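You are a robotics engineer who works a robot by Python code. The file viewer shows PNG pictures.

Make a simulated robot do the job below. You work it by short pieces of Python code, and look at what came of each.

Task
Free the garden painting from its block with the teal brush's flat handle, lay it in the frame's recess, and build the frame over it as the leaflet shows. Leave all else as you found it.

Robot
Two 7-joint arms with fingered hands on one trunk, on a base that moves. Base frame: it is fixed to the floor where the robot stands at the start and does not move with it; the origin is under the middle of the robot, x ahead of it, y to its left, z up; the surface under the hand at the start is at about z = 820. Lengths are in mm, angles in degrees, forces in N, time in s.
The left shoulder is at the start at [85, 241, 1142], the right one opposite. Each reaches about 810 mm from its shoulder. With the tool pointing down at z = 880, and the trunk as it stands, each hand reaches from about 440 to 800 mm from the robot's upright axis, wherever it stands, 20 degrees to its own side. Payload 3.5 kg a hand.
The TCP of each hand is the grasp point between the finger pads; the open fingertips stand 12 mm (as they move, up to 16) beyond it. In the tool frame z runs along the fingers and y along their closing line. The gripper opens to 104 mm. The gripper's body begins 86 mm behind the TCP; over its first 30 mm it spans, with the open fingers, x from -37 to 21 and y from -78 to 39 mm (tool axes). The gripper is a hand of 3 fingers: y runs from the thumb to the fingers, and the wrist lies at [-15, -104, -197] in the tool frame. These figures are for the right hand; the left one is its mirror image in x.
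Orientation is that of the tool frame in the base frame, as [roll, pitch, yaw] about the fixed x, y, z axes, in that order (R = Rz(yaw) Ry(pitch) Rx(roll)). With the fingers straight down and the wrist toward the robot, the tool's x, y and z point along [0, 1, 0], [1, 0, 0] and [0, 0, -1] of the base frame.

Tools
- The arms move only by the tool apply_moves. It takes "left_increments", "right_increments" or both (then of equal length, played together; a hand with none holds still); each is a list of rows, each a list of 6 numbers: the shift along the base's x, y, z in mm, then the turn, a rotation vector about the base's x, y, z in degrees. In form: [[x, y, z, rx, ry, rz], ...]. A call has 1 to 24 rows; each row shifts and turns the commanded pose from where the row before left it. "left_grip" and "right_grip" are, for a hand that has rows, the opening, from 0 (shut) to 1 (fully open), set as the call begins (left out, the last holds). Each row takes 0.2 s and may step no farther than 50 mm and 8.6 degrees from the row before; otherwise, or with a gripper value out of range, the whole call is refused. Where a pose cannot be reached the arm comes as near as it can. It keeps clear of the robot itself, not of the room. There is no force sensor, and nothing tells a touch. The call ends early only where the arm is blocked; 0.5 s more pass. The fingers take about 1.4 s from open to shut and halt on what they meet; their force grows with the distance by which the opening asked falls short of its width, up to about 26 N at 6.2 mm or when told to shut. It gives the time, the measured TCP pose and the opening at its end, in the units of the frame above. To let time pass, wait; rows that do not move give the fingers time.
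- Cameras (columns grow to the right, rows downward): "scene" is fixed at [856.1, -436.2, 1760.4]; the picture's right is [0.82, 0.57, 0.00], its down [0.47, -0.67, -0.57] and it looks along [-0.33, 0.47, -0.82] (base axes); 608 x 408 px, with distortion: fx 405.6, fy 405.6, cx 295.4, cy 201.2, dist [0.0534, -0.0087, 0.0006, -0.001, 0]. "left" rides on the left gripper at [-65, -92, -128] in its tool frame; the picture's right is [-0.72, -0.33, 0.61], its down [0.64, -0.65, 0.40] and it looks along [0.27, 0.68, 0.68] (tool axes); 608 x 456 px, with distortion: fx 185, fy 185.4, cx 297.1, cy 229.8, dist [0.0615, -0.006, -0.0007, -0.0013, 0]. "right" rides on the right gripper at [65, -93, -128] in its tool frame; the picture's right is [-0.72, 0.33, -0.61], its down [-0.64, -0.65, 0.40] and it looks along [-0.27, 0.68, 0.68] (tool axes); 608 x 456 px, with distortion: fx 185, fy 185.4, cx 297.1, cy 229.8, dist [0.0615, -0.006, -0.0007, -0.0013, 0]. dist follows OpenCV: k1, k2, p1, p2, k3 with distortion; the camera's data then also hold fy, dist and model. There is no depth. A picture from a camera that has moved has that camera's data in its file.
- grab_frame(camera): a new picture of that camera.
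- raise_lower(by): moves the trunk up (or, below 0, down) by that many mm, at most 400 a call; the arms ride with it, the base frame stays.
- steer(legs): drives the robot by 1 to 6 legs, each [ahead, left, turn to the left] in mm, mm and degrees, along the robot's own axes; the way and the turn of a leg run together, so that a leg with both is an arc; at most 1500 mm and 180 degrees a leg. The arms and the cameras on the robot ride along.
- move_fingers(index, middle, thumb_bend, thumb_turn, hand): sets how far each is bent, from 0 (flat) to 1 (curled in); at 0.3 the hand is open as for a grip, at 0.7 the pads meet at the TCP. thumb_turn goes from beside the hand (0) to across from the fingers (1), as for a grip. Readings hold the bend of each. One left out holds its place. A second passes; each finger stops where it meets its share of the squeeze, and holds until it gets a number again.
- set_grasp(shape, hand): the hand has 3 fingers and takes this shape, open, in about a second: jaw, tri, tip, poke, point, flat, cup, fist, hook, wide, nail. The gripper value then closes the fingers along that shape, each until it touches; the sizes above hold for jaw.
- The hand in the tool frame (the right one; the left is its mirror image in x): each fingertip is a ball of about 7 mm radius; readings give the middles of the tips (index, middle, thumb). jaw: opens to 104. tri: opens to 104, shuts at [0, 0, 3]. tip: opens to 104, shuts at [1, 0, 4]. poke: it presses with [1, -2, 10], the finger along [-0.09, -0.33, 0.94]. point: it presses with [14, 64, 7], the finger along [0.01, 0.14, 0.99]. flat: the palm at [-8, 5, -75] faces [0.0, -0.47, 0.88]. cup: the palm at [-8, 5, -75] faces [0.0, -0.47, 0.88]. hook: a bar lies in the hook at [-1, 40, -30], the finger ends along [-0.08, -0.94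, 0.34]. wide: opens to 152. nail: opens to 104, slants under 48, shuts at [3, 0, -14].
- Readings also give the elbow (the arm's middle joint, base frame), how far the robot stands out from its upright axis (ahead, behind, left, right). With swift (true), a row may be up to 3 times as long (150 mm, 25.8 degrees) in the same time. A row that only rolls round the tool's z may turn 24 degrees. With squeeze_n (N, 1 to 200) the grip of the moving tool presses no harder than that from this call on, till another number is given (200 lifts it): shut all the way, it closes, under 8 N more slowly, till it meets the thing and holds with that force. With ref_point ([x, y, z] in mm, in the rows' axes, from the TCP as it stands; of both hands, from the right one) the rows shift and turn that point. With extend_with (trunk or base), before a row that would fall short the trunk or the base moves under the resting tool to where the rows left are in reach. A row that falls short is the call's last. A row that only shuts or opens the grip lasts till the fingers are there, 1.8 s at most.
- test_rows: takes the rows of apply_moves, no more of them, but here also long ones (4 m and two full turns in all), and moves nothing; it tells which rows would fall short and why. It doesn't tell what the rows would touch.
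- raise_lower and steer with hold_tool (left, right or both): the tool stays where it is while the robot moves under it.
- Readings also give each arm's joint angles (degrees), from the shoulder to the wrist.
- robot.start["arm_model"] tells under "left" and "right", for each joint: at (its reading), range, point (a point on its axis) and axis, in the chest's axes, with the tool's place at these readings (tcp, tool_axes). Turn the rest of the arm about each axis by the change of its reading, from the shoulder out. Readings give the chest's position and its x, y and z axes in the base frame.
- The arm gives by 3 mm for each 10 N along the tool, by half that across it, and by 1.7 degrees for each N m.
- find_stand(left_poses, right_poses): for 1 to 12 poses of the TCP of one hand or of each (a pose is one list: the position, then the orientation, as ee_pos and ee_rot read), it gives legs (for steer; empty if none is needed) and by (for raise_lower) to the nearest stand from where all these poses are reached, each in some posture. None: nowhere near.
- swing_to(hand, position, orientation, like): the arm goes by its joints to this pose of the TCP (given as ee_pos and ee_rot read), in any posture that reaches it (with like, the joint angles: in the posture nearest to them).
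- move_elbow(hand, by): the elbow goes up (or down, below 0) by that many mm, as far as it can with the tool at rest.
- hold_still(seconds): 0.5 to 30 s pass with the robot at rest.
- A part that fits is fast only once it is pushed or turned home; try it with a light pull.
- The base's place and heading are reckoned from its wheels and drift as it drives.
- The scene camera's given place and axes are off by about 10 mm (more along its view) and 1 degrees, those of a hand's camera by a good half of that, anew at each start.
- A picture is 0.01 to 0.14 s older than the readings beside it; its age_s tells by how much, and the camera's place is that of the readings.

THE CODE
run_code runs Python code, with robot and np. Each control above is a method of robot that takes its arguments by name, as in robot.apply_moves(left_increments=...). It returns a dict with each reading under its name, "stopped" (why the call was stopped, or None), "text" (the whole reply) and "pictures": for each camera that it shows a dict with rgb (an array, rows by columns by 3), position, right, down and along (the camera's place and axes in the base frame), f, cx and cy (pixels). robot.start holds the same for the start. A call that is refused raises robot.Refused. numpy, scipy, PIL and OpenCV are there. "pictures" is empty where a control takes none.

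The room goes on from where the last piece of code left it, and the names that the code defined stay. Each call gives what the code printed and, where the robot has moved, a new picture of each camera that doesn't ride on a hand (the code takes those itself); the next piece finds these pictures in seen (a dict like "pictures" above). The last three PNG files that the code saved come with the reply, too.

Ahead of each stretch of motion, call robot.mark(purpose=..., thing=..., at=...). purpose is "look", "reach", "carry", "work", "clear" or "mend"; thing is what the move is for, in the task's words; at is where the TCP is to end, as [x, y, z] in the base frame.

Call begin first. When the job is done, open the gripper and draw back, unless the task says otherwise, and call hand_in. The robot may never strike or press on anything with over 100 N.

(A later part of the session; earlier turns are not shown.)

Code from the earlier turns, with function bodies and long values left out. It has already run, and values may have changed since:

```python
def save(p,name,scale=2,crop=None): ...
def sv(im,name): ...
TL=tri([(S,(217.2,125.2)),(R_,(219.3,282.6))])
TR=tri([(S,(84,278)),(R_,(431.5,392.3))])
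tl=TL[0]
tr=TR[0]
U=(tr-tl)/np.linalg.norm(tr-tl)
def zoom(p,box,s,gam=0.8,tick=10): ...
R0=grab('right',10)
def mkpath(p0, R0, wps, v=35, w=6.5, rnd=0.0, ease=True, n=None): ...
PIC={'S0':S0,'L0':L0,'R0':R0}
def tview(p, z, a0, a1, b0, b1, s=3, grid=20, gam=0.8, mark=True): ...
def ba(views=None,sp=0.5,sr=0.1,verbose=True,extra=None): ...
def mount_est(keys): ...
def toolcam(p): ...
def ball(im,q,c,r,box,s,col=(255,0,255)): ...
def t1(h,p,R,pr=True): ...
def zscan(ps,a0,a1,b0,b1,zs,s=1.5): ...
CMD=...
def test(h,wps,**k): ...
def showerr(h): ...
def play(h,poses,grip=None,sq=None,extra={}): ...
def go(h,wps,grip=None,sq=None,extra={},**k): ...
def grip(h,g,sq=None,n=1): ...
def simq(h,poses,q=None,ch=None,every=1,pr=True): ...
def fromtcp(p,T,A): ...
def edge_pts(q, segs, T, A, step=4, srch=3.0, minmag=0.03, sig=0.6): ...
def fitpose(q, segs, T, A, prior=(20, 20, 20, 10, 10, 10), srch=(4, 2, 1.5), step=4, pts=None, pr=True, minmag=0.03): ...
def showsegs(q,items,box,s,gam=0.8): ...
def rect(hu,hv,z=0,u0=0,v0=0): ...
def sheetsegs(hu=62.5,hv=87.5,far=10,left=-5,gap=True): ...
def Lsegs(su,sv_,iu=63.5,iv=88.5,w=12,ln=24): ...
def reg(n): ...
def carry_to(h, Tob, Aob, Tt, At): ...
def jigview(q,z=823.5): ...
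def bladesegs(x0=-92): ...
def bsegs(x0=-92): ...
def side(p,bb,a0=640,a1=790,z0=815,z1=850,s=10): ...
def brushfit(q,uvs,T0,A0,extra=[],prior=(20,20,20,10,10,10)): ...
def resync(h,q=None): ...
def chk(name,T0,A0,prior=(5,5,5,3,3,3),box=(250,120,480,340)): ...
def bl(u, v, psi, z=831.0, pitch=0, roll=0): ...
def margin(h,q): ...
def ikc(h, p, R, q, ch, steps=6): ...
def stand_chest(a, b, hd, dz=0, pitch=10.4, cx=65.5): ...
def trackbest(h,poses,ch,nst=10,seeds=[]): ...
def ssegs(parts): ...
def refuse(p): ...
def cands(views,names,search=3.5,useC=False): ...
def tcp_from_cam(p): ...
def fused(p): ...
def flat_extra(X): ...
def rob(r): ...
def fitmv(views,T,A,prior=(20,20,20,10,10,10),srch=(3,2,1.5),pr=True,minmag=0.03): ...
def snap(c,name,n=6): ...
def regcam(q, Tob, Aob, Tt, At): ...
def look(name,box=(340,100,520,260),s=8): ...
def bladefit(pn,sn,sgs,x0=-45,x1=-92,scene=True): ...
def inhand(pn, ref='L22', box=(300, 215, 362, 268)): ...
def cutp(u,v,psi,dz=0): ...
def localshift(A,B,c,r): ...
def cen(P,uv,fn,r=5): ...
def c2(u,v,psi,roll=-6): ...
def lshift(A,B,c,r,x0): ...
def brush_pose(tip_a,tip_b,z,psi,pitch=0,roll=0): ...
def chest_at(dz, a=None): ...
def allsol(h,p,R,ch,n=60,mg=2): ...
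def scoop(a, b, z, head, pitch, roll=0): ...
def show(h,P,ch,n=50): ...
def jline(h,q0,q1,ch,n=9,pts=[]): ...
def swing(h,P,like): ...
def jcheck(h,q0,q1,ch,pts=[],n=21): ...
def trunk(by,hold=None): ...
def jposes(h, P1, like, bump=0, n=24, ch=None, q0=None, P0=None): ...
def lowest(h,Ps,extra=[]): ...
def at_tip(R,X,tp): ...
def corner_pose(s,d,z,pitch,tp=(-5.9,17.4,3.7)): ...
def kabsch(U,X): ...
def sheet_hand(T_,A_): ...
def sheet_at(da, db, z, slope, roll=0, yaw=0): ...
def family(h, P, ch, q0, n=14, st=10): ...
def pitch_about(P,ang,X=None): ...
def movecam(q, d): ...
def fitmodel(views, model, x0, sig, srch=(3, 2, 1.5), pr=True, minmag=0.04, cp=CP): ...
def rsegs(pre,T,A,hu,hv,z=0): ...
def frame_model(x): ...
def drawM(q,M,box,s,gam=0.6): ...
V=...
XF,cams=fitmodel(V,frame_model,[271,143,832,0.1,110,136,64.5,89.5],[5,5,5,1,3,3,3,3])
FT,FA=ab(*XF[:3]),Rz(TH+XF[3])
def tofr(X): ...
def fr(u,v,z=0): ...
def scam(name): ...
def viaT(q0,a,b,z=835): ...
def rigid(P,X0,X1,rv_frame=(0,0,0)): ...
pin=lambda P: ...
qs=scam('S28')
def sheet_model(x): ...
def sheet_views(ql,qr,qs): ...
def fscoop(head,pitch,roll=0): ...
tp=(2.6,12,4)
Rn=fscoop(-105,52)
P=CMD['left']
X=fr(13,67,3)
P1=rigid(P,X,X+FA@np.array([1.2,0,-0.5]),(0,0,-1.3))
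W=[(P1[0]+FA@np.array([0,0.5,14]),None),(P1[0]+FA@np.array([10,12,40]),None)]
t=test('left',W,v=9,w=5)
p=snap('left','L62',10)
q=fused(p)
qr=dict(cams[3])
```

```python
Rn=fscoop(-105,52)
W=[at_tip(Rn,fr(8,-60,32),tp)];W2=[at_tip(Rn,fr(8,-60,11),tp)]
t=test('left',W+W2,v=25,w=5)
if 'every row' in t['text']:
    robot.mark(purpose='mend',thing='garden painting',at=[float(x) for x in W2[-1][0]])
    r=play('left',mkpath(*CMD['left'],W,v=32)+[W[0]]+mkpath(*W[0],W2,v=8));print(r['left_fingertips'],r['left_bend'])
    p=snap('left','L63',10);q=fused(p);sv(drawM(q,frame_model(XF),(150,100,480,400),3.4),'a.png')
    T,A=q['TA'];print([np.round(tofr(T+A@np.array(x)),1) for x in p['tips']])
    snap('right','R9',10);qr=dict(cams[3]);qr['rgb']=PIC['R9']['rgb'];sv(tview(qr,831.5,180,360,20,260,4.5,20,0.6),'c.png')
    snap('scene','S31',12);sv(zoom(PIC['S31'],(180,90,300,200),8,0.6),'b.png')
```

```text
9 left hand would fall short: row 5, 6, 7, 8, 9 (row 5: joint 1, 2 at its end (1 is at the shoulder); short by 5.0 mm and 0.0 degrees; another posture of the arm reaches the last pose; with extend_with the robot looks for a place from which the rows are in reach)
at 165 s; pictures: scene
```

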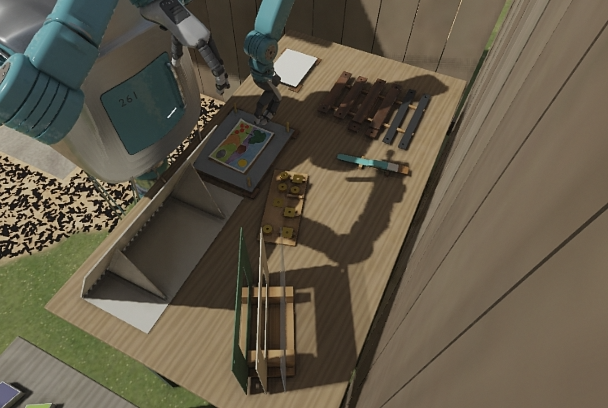

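```python
W=[at_tip(Rn,fr(16,68,28),tp)];W2=[at_tip(Rn,fr(16,68,11),tp)]
t=test('left',W+W2,v=12,w=5)
if 'every row' in t['text']:
    robot.mark(purpose='mend',thing='garden painting',at=[float(x) for x in W2[-1][0]])
    r=play('left',mkpath(*CMD['left'],W,v=14)+[W[0]]+mkpath(*W[0],W2,v=8));print(r['left_fingertips'],r['left_bend'])
def sheet_look(nl,nr,ns):
    global q,qr,qs
    p=snap('left',nl,10);q=fused(p);sv(drawM(q,frame_model(XF),(200,120,530,440),3.3),'a.png')
    T,A=q['TA'];print([np.round(tofr(T+A@np.array(x)),1) for x in p['tips']])
    snap('right',nr,10);qr=dict(cams[3]);qr['rgb']=PIC[nr]['rgb'];sv(tview(qr,831.5,180,360,20,260,4.5,20,0.6),'c.png')
    snap('scene',ns,12);qs=scam(ns);sv(zoom(PIC[ns],(180,90,300,200),8,0.6),'b.png')
sheet_look('L63','R9','S31')
```

```text
6 every row is in reach
t 167.2 stopped None base [-1.9, -2.5, 0.1] chest [36.5, 0.4, 1241.6]
  left [254.8, 241.3, 854.3] [-142.1, 0.0, 173.5] w 11.2 q [-63.2, 132.3, 14.7, 139.5, -133.9, 42.5, 4.9] elb [258.8, 460.1, 1289.0]
  ab [285.9 203.5 854.3] err [-0.7  0.3  0.4] [ 0.1  -0.03  0.07]
[[-6.3, 11.8, 3.3], [11.5, 12.8, 4.0], [0.1, -12.8, 2.5]] [0.66, 0.66, 0.66, 1.0]
[array([25.5, 66.1, 12.7]), array([ 8.4, 71. , 11.6]), array([14.4, 49.5, 28.5])]
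at 167 s; pictures: scene, a.png, c.png, b.png
```

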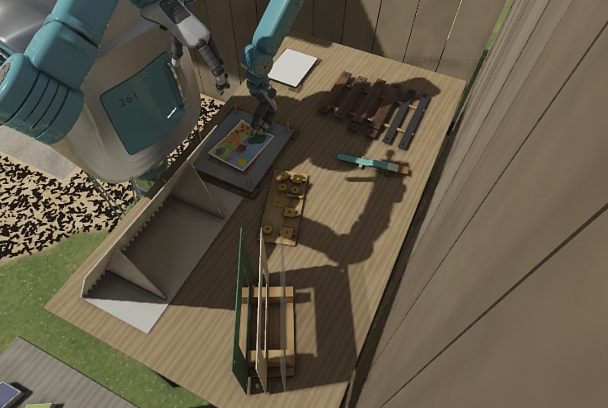

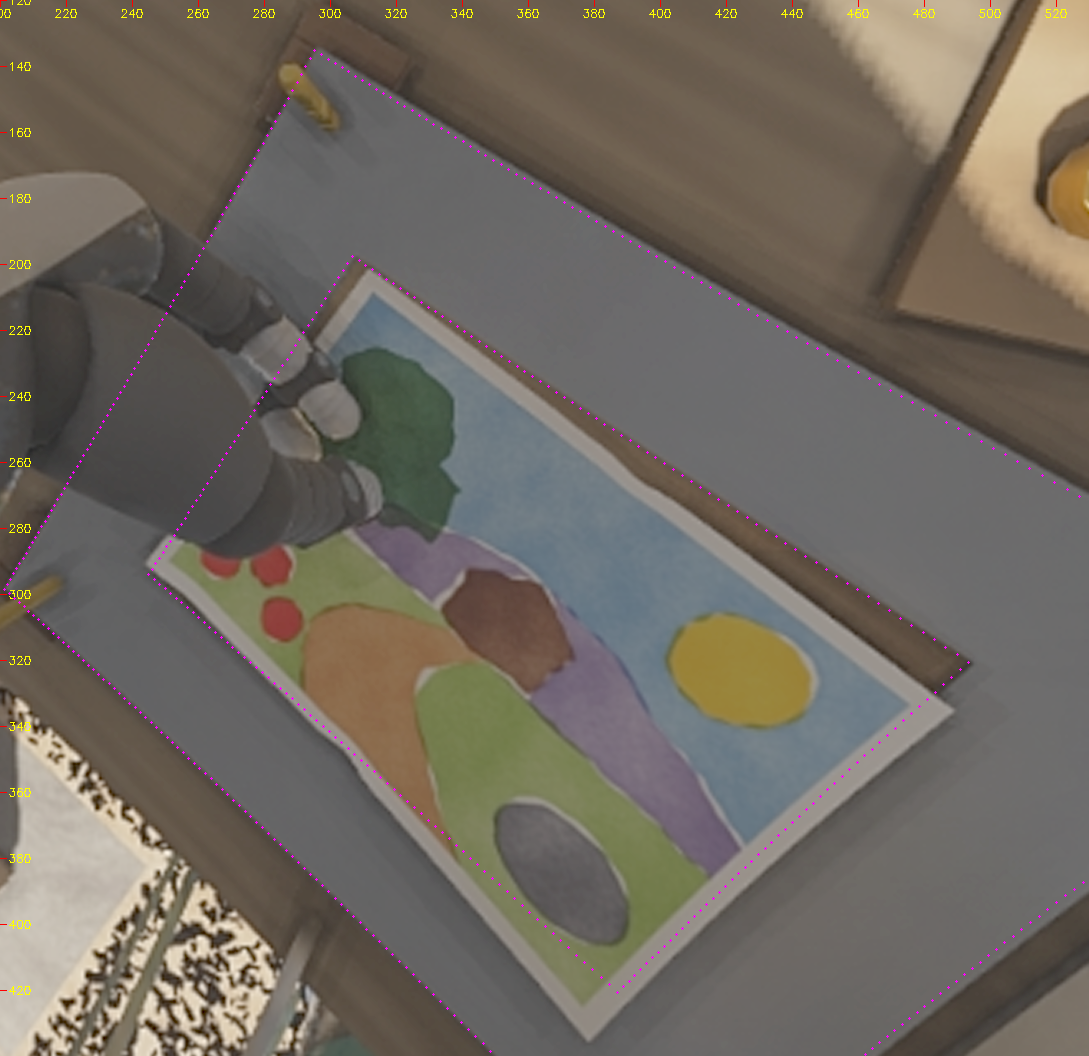

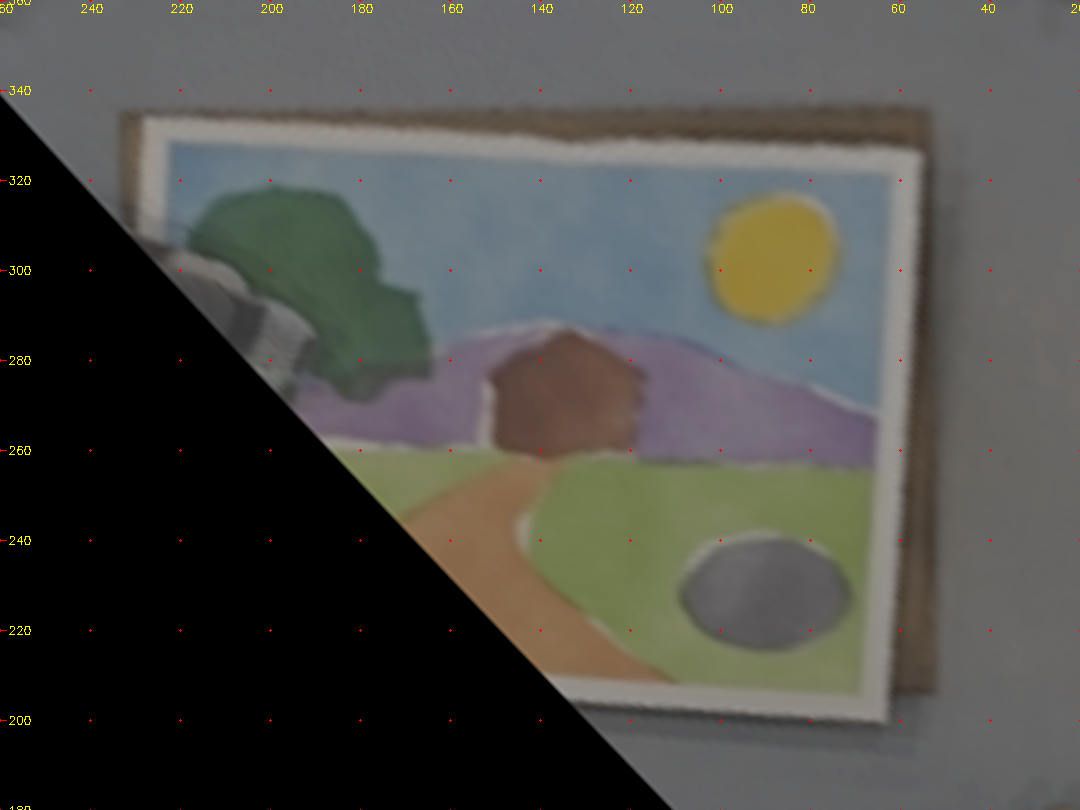

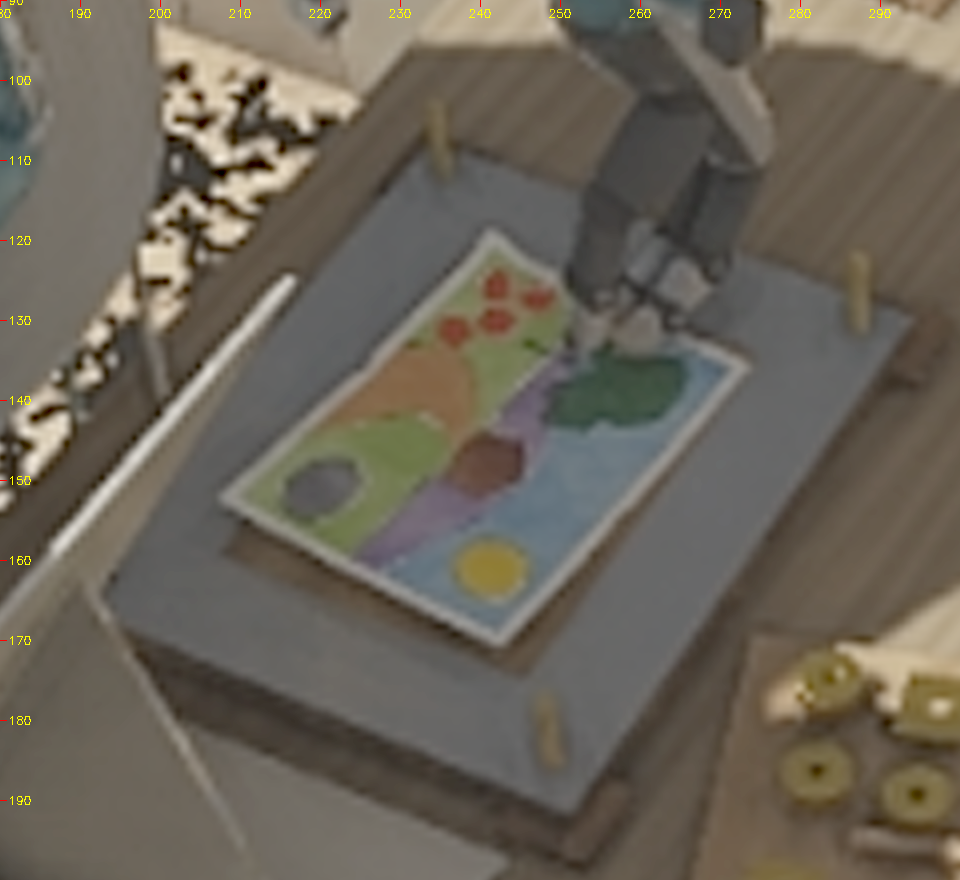

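```python
P=CMD['left'];X=fr(16,68,3)
P1=rigid(P,X,X+FA@np.array([-1.5,-1.5,0]),(0,0,0.9))
r=go('left',[P1],v=1,w=0.7)
sheet_look('L64','R10','S32')
```

```text
t 168.1 stopped None base [-1.9, -2.5, 0.1] chest [36.4, 0.4, 1241.6]
  left [253.9, 240.1, 853.6] [-142.1, 0.0, 174.4] w 11.2 q [-63.9, 131.9, 15.5, 139.9, -134.3, 43.5, 6.3] elb [258.3, 460.0, 1286.6]
  ab [284.8 202.4 853.6] err [-0.4  0.8 -0.3] [ 0.1  -0.02  0.07]
[array([23.3, 64.9, 12.4]), array([ 5.9, 68.8, 11.8]), array([12.6, 48. , 28.2])]
at 168 s; pictures: scene, a.png, c.png, b.png
```

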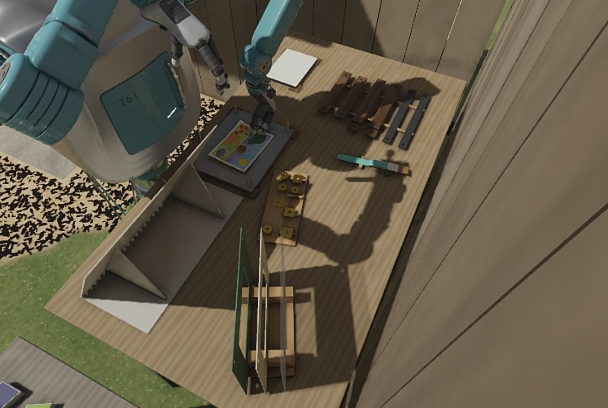

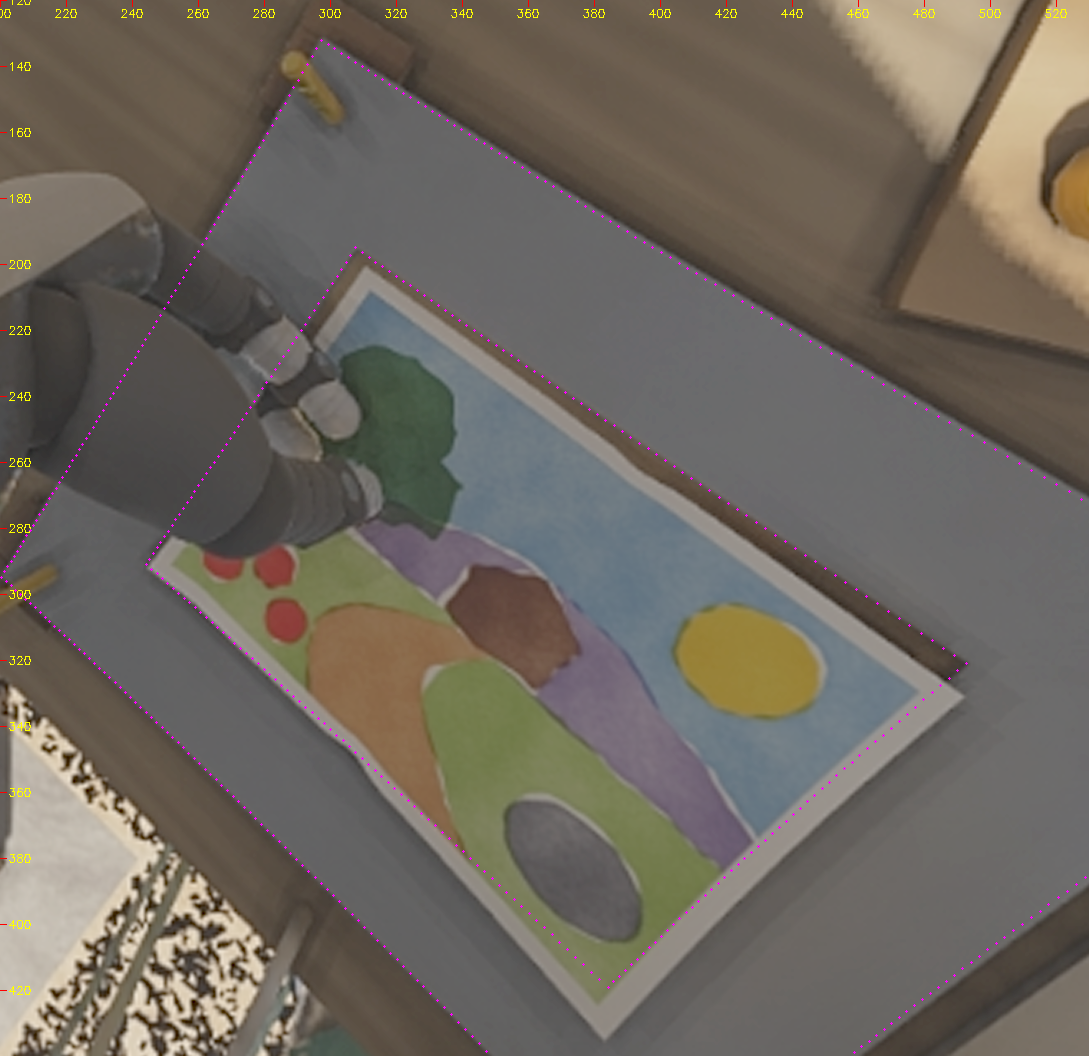

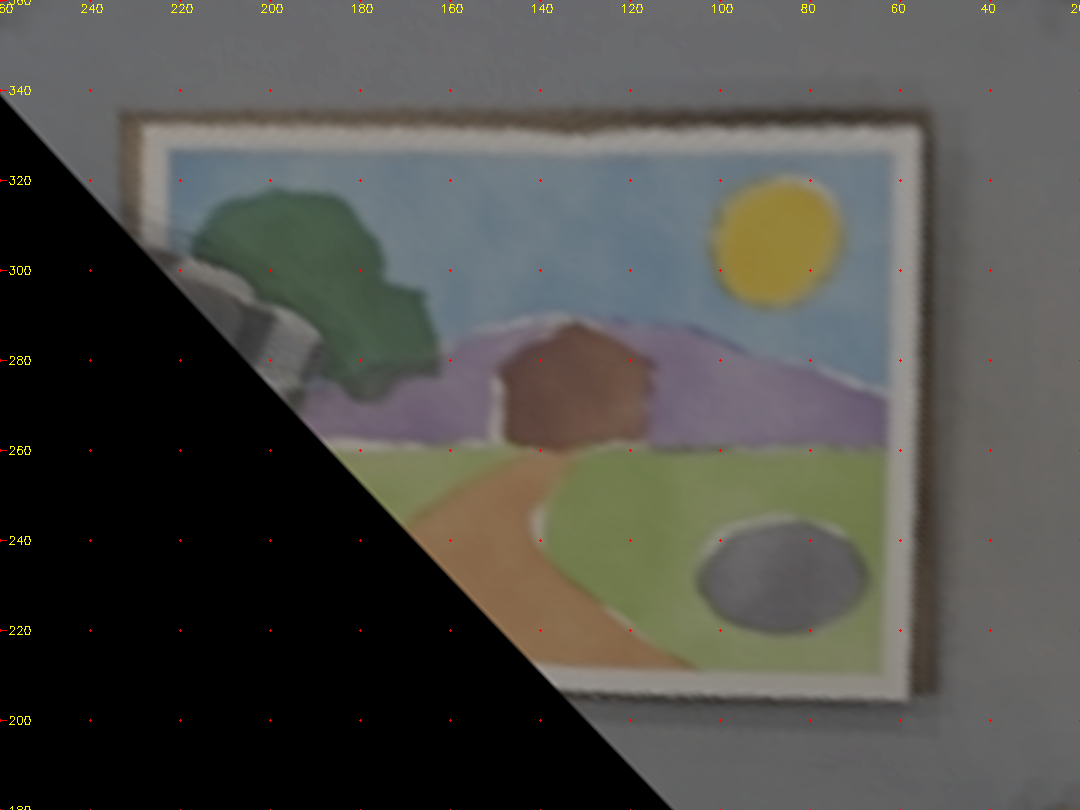

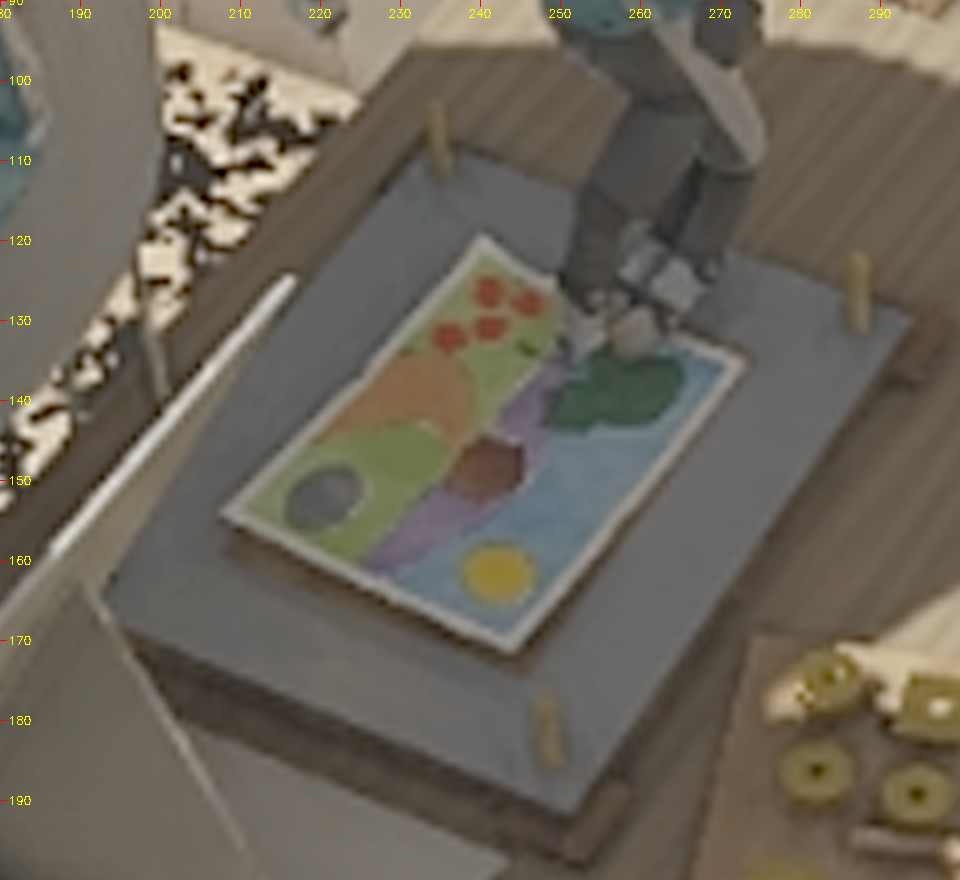

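```python
P=CMD['left'];X=fr(15,67,3)
P1=rigid(P,X,X+FA@np.array([-0.3,0,0]),(0,0,0.4))
Pu=(P1[0]+np.array([0,0,20]),P1[1])
robot.mark(purpose='clear',thing='garden painting',at=[float(x) for x in Pu[0]])
r=play('left',[P1,P1]+mkpath(*P1,[Pu],v=7))
sheet_look('L65','R11','S33')
```

```text
t 170.0 stopped None base [-1.9, -2.5, 0.1] chest [35.2, 0.5, 1244.0]
  left [253.6, 238.3, 874.0] [-142.1, -0.1, 175.0] w 11.2 q [-58.6, 132.3, 13.6, 142.6, -131.2, 43.3, 5.8] elb [252.2, 458.6, 1308.2]
  ab [284.3 200.7 874. ] err [-0.7 -1.   0.1] [0.12 0.07 0.27]
[array([22.5, 63.8, 32.2]), array([ 5. , 67.6, 31.6]), array([11.9, 46.9, 48. ])]
at 170 s; pictures: scene, a.png, c.png, b.png
```

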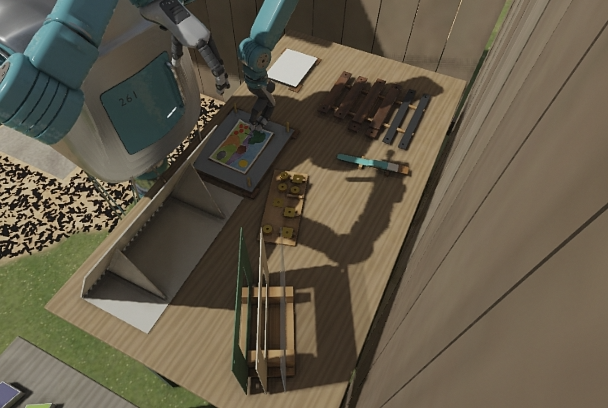

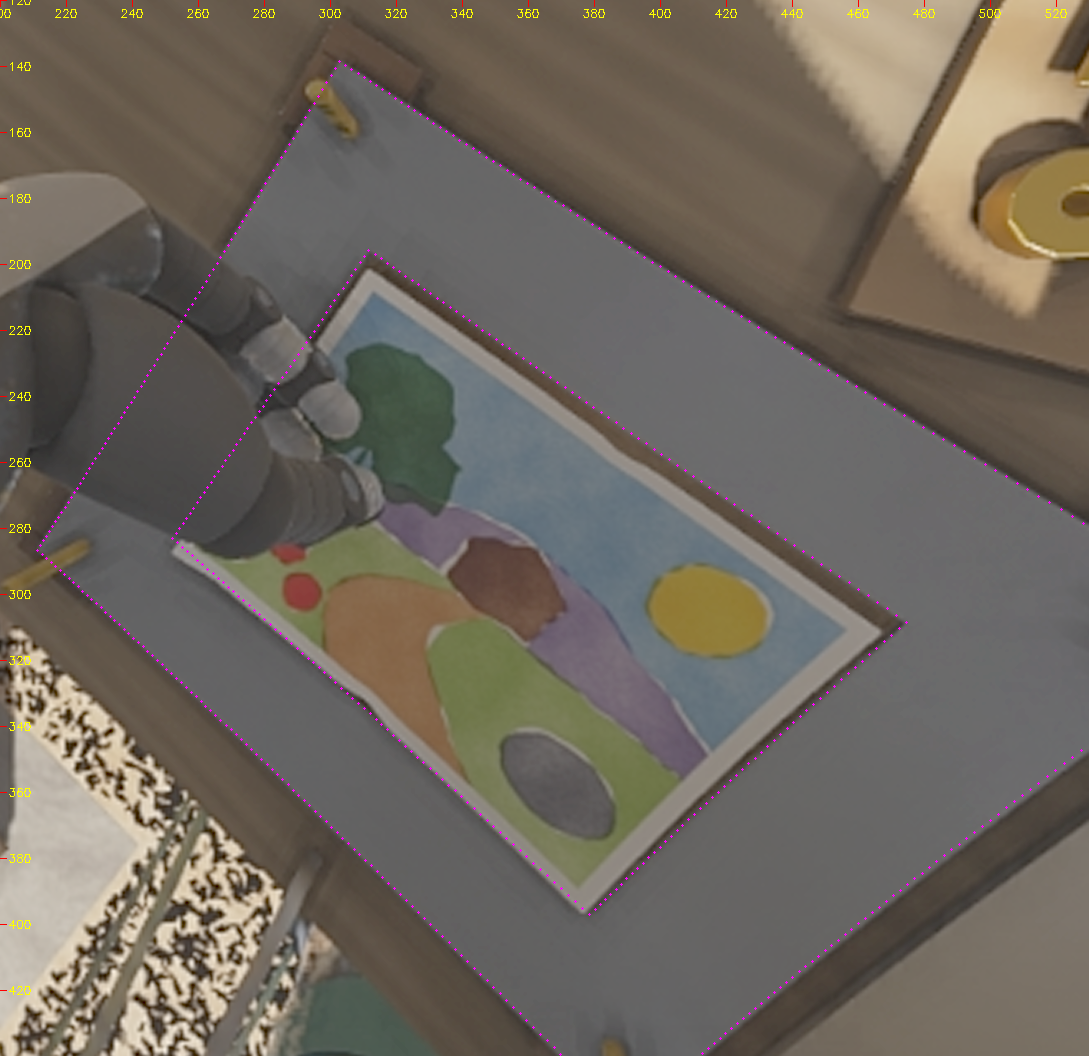

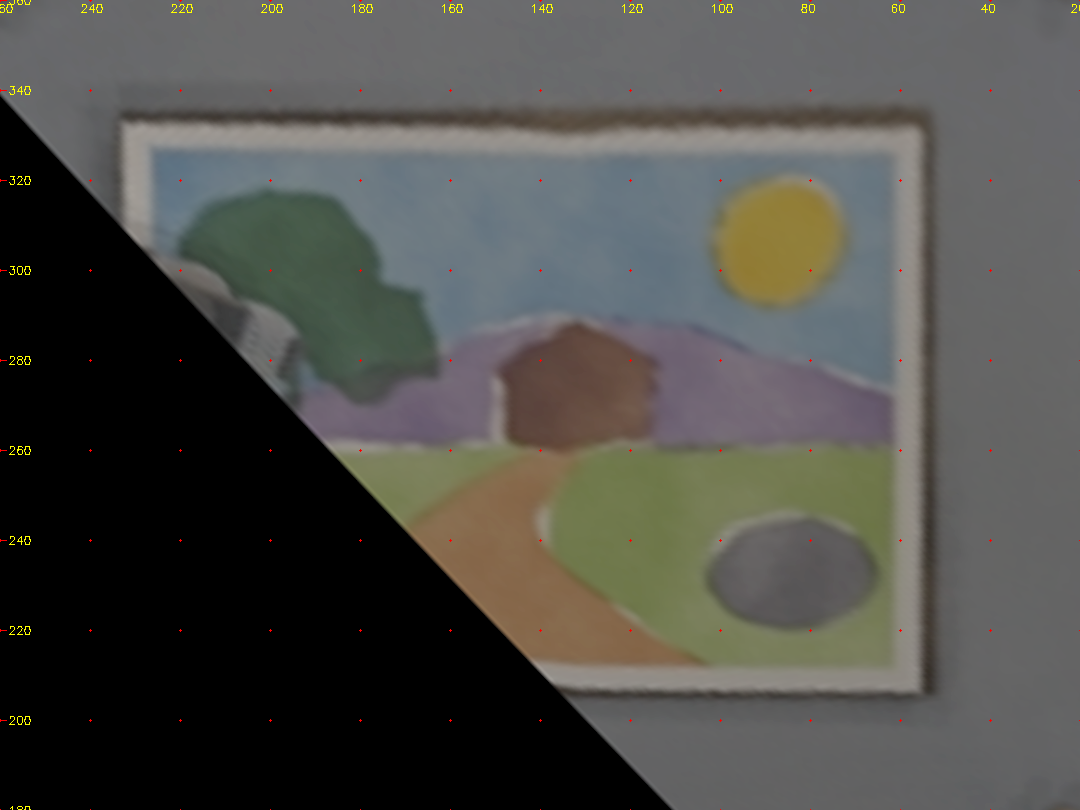

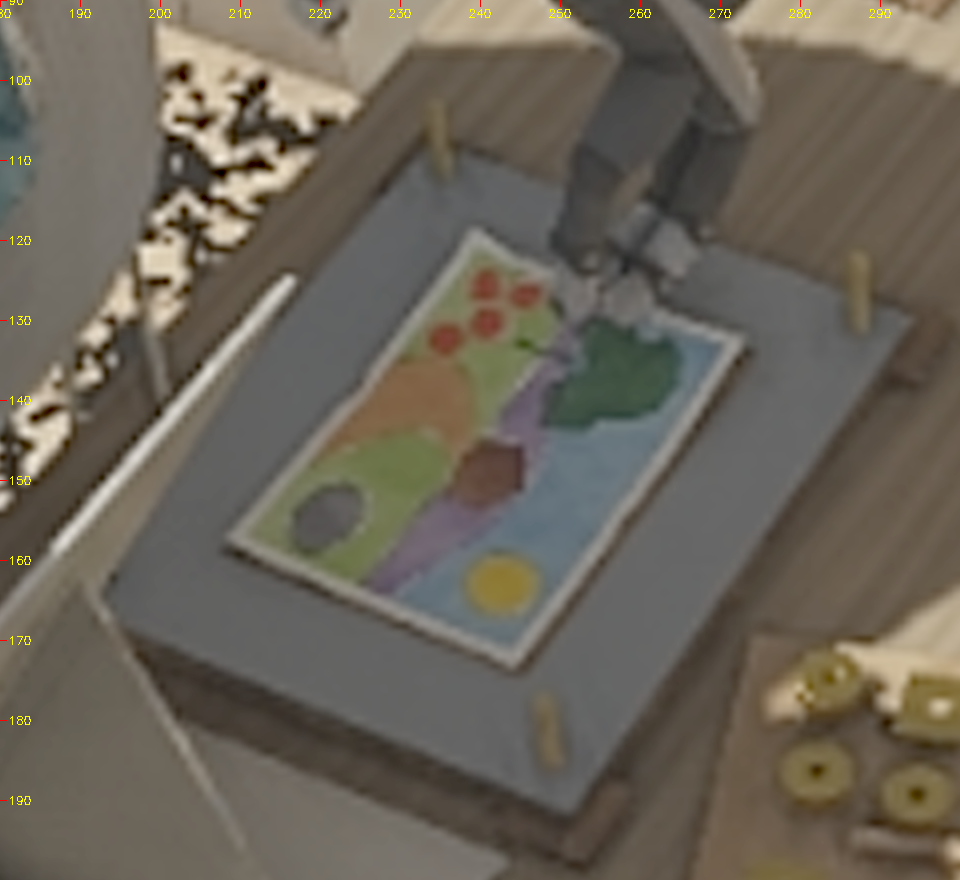

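```python
import inspect
s=snap('scene','S34',4) if False else None
print(list(PIC.keys()))
save(PIC['S33'],'a.png',2.5)
save(R0,'b.png',2.5)
```

```text
['S0', 'L0', 'R0', 'L1', 'L2', 'L3', 'L4', 'L5', 'S1', 'L6', 'L7', 'L8', 'L9', 'L10', 'L11', 'L12', 'L13', 'L14', 'L15', 'S2', 'L16', 'L17', 'L18', 'L19', 'L20', 'L21', 'L22', 'S3', 'L23', 'S4', 'L24', 'L25', 'S5', 'L26', 'L27', 'S6', 'L28', 'S7', 'L29', 'S8', 'L30', 'L31', 'L32', 'L33', 'L34', 'S9', 'R1', 'L35', 'S10', 'L36', 'S11', 'L37', 'S12', 'L38', 'S13', 'L39', 'S14', 'L40', 'S15', 'L41', 'S16', 'L42', 'S17', 'L43', 'S18', 'L44', 'S19', 'L45', 'L46', 'L47', 'L48', 'L49', 'L50', 'S20', 'L51', 'S21', 'L52', 'S22', 'L53', 'L54', 'S23', 'L55', 'S24', 'L56', 'S25', 'R2', 'L57', 'S26', 'R3', 'L58', 'R4', 'L59', 'R5', 'S27', 'L60', 'R6', 'S28', 'L61', 'R7', 'S29', 'L62', 'R8', 'S30', 'L63', 'R9', 'S31', 'L64', 'R10', 'S32', 'L65', 'R11', 'S33']
at 170 s; pictures: a.png, b.png
```

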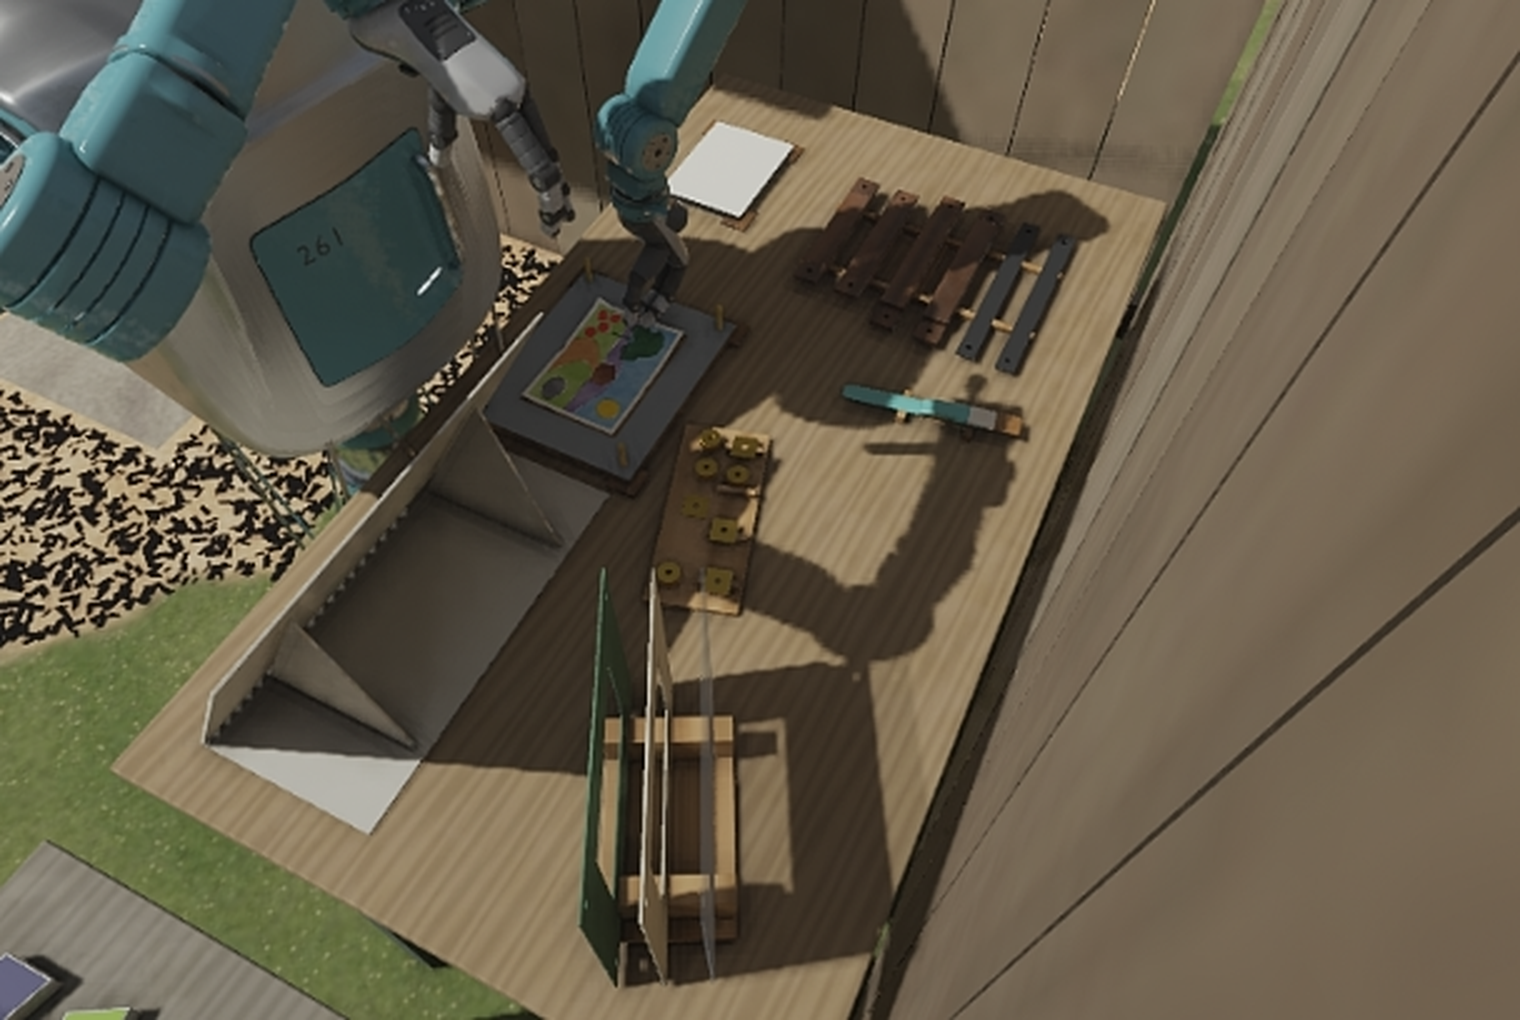

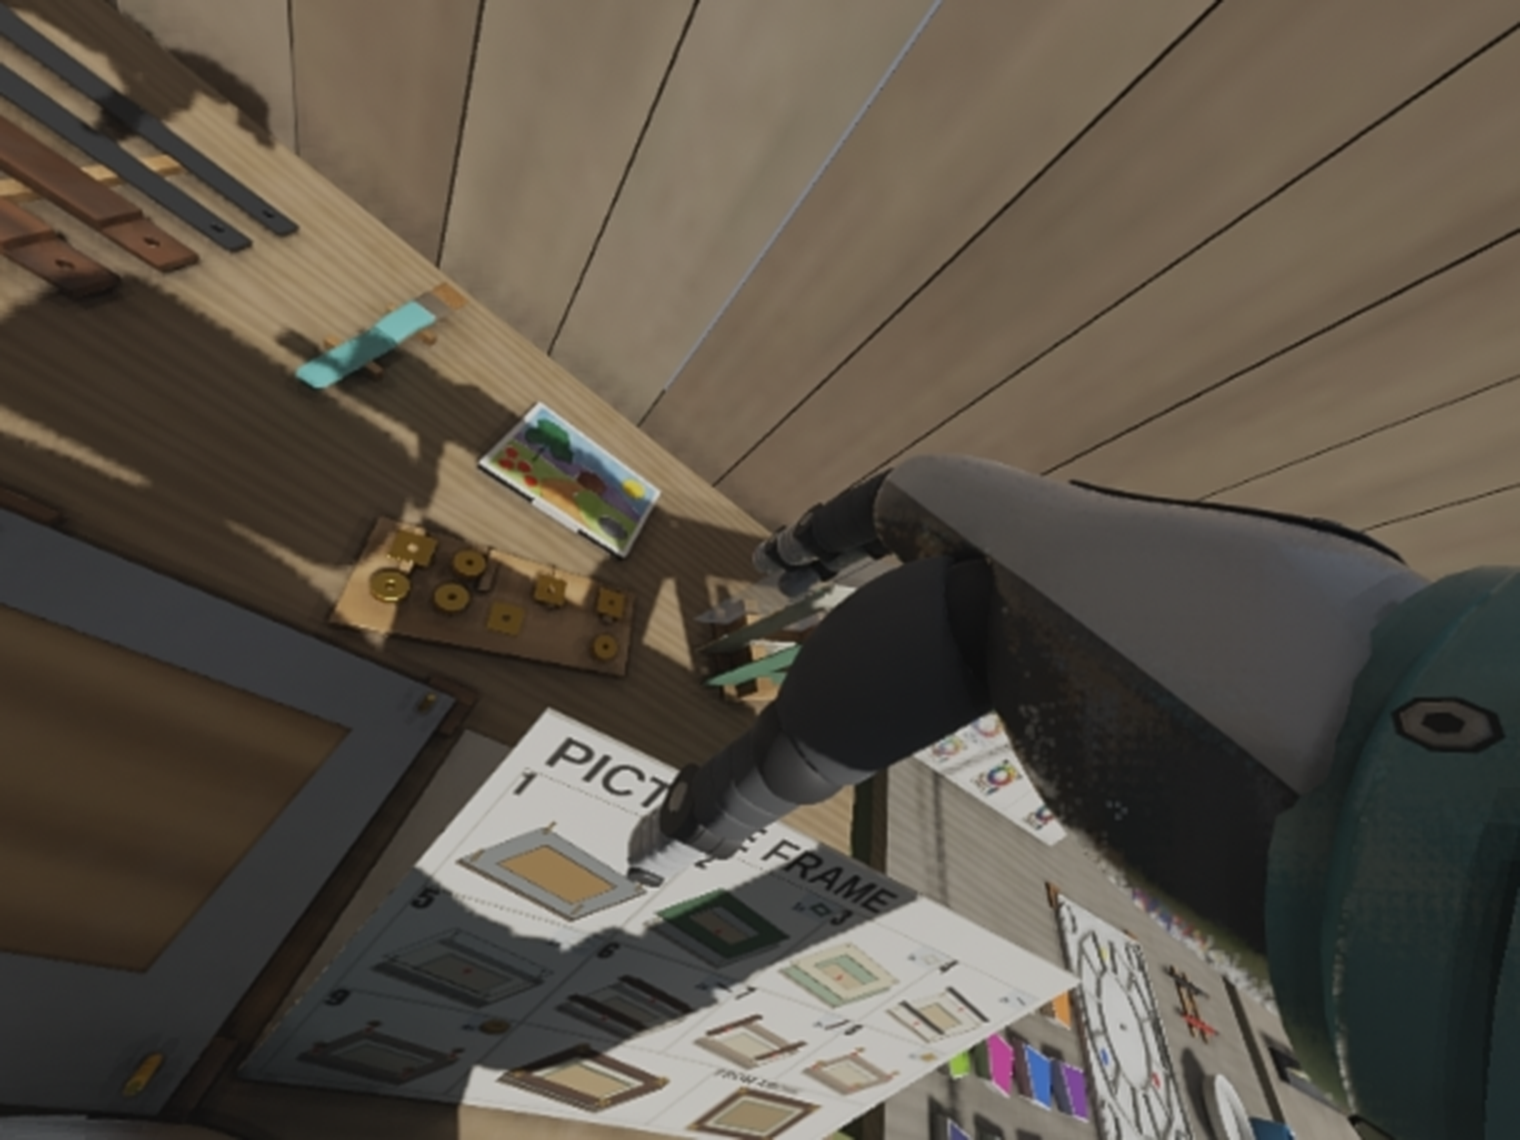

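```python
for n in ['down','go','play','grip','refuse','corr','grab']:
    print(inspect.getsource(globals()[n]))
print(TL,TR,tl,tr,bl,U,V)
save(PIC['R1'],'a.png',2.5)
save(PIC['R11'],'b.png',2.5)
save(PIC['L65'],'c.png',2.5)
```

```text
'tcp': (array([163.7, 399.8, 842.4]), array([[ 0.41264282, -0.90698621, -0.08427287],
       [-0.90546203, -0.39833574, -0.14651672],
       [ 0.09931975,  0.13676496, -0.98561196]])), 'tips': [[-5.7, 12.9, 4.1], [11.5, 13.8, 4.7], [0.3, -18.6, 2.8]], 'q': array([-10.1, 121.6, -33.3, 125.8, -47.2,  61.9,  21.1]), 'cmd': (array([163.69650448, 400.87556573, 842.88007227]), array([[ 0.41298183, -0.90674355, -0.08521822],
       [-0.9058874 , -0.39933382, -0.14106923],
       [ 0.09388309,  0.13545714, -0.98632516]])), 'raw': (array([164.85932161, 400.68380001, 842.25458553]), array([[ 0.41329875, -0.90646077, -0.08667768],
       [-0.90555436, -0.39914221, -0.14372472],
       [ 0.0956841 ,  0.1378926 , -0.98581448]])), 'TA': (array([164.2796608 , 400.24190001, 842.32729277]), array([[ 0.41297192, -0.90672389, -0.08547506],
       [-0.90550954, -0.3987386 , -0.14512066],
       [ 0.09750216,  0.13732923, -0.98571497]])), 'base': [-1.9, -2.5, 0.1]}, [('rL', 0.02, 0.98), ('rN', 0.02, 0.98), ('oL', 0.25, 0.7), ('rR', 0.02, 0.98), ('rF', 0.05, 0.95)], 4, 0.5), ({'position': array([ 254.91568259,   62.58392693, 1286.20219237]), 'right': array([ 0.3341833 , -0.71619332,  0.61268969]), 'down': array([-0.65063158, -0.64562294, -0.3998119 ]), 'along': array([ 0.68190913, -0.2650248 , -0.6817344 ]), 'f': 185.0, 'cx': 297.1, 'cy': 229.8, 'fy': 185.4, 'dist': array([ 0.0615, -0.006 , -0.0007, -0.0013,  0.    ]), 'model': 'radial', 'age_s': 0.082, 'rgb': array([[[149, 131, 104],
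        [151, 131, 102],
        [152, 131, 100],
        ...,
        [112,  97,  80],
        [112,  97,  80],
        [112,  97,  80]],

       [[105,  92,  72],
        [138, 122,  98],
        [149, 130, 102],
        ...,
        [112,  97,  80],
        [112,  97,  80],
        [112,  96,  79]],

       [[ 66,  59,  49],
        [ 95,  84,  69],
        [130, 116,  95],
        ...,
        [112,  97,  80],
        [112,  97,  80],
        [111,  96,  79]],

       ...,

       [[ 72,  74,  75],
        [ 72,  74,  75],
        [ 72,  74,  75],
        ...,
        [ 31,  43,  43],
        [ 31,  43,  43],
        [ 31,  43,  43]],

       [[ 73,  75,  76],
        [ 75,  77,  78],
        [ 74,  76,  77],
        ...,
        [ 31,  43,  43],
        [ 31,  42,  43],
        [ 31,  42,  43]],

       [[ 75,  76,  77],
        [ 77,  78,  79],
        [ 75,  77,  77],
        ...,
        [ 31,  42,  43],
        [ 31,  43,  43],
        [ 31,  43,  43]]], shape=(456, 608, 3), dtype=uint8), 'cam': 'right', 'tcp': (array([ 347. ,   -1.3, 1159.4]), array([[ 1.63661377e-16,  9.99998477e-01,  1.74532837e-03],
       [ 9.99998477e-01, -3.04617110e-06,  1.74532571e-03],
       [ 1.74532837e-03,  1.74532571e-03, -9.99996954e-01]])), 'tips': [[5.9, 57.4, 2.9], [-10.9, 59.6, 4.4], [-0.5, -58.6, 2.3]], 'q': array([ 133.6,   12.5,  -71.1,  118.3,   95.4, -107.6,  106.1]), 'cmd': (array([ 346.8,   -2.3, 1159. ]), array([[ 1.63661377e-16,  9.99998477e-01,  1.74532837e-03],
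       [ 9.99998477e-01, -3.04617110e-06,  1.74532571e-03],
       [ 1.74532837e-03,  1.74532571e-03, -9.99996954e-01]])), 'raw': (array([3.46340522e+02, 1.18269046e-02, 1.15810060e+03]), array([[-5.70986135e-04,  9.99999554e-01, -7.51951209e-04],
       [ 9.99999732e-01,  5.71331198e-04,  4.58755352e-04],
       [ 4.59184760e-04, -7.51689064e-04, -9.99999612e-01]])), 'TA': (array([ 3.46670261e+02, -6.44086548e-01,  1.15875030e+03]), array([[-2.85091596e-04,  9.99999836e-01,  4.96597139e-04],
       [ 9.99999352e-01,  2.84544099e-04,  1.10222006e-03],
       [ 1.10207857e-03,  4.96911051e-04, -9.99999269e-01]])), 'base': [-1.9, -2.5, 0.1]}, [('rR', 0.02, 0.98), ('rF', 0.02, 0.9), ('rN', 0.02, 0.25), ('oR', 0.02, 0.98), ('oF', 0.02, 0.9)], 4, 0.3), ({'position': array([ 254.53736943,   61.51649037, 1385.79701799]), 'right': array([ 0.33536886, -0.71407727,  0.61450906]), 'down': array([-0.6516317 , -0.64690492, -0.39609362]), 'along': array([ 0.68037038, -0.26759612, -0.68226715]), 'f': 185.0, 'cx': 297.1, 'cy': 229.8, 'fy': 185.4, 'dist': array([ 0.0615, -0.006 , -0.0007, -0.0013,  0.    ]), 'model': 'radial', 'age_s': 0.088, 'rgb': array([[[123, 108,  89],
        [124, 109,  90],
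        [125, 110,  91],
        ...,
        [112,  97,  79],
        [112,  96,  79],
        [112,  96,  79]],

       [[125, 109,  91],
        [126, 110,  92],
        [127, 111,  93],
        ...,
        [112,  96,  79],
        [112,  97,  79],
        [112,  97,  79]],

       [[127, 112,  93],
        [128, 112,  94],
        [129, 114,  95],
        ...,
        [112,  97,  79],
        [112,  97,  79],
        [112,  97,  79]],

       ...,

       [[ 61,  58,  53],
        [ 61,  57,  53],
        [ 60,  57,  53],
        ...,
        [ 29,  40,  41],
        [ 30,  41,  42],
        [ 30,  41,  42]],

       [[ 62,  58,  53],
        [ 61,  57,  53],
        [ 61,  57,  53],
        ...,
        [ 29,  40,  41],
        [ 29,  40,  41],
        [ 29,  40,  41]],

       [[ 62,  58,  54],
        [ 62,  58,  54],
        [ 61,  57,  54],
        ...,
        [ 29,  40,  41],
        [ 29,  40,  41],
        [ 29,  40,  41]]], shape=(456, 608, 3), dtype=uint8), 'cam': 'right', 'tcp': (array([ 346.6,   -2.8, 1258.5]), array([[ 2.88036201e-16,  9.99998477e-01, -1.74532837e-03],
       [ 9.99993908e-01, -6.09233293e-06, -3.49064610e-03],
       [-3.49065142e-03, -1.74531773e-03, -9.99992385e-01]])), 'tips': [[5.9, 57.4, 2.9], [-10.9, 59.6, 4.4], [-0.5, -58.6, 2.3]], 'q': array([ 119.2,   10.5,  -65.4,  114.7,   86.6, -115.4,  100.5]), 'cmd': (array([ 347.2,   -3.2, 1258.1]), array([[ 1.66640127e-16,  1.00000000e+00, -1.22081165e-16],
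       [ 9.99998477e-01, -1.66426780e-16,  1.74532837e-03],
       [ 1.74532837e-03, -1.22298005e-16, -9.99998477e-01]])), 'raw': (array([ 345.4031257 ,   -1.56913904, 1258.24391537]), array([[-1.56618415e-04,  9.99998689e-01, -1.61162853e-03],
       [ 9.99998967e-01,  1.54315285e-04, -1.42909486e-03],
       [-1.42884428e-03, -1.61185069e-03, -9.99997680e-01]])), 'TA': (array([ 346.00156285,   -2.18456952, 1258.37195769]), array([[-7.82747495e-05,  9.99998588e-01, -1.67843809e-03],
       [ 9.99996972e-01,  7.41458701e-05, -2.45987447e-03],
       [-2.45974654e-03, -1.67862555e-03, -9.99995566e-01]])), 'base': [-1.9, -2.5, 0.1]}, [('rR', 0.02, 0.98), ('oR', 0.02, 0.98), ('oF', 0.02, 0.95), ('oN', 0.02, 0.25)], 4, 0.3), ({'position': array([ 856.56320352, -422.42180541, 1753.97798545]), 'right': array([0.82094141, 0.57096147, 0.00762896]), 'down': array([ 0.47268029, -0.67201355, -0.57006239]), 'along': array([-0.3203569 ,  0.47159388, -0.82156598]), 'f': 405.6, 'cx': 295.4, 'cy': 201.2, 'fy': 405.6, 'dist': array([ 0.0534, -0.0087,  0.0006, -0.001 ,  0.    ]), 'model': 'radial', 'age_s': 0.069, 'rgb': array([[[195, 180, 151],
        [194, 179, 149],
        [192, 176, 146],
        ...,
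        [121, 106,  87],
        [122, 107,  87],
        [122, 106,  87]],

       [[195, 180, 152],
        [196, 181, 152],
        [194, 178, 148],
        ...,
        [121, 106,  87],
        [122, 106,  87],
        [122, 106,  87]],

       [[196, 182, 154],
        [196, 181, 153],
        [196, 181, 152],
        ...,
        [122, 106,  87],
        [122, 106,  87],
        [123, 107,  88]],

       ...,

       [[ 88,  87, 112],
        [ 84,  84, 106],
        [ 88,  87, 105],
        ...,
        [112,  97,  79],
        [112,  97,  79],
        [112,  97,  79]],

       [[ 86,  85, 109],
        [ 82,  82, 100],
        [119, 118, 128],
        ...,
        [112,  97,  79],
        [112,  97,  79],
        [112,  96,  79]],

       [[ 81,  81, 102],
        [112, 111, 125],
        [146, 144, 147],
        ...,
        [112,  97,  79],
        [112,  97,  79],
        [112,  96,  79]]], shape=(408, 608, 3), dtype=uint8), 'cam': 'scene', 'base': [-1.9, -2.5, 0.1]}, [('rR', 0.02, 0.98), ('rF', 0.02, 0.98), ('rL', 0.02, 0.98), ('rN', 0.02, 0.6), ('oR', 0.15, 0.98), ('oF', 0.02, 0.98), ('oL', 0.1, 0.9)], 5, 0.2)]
at 170 s; pictures: a.png, b.png, c.png
```

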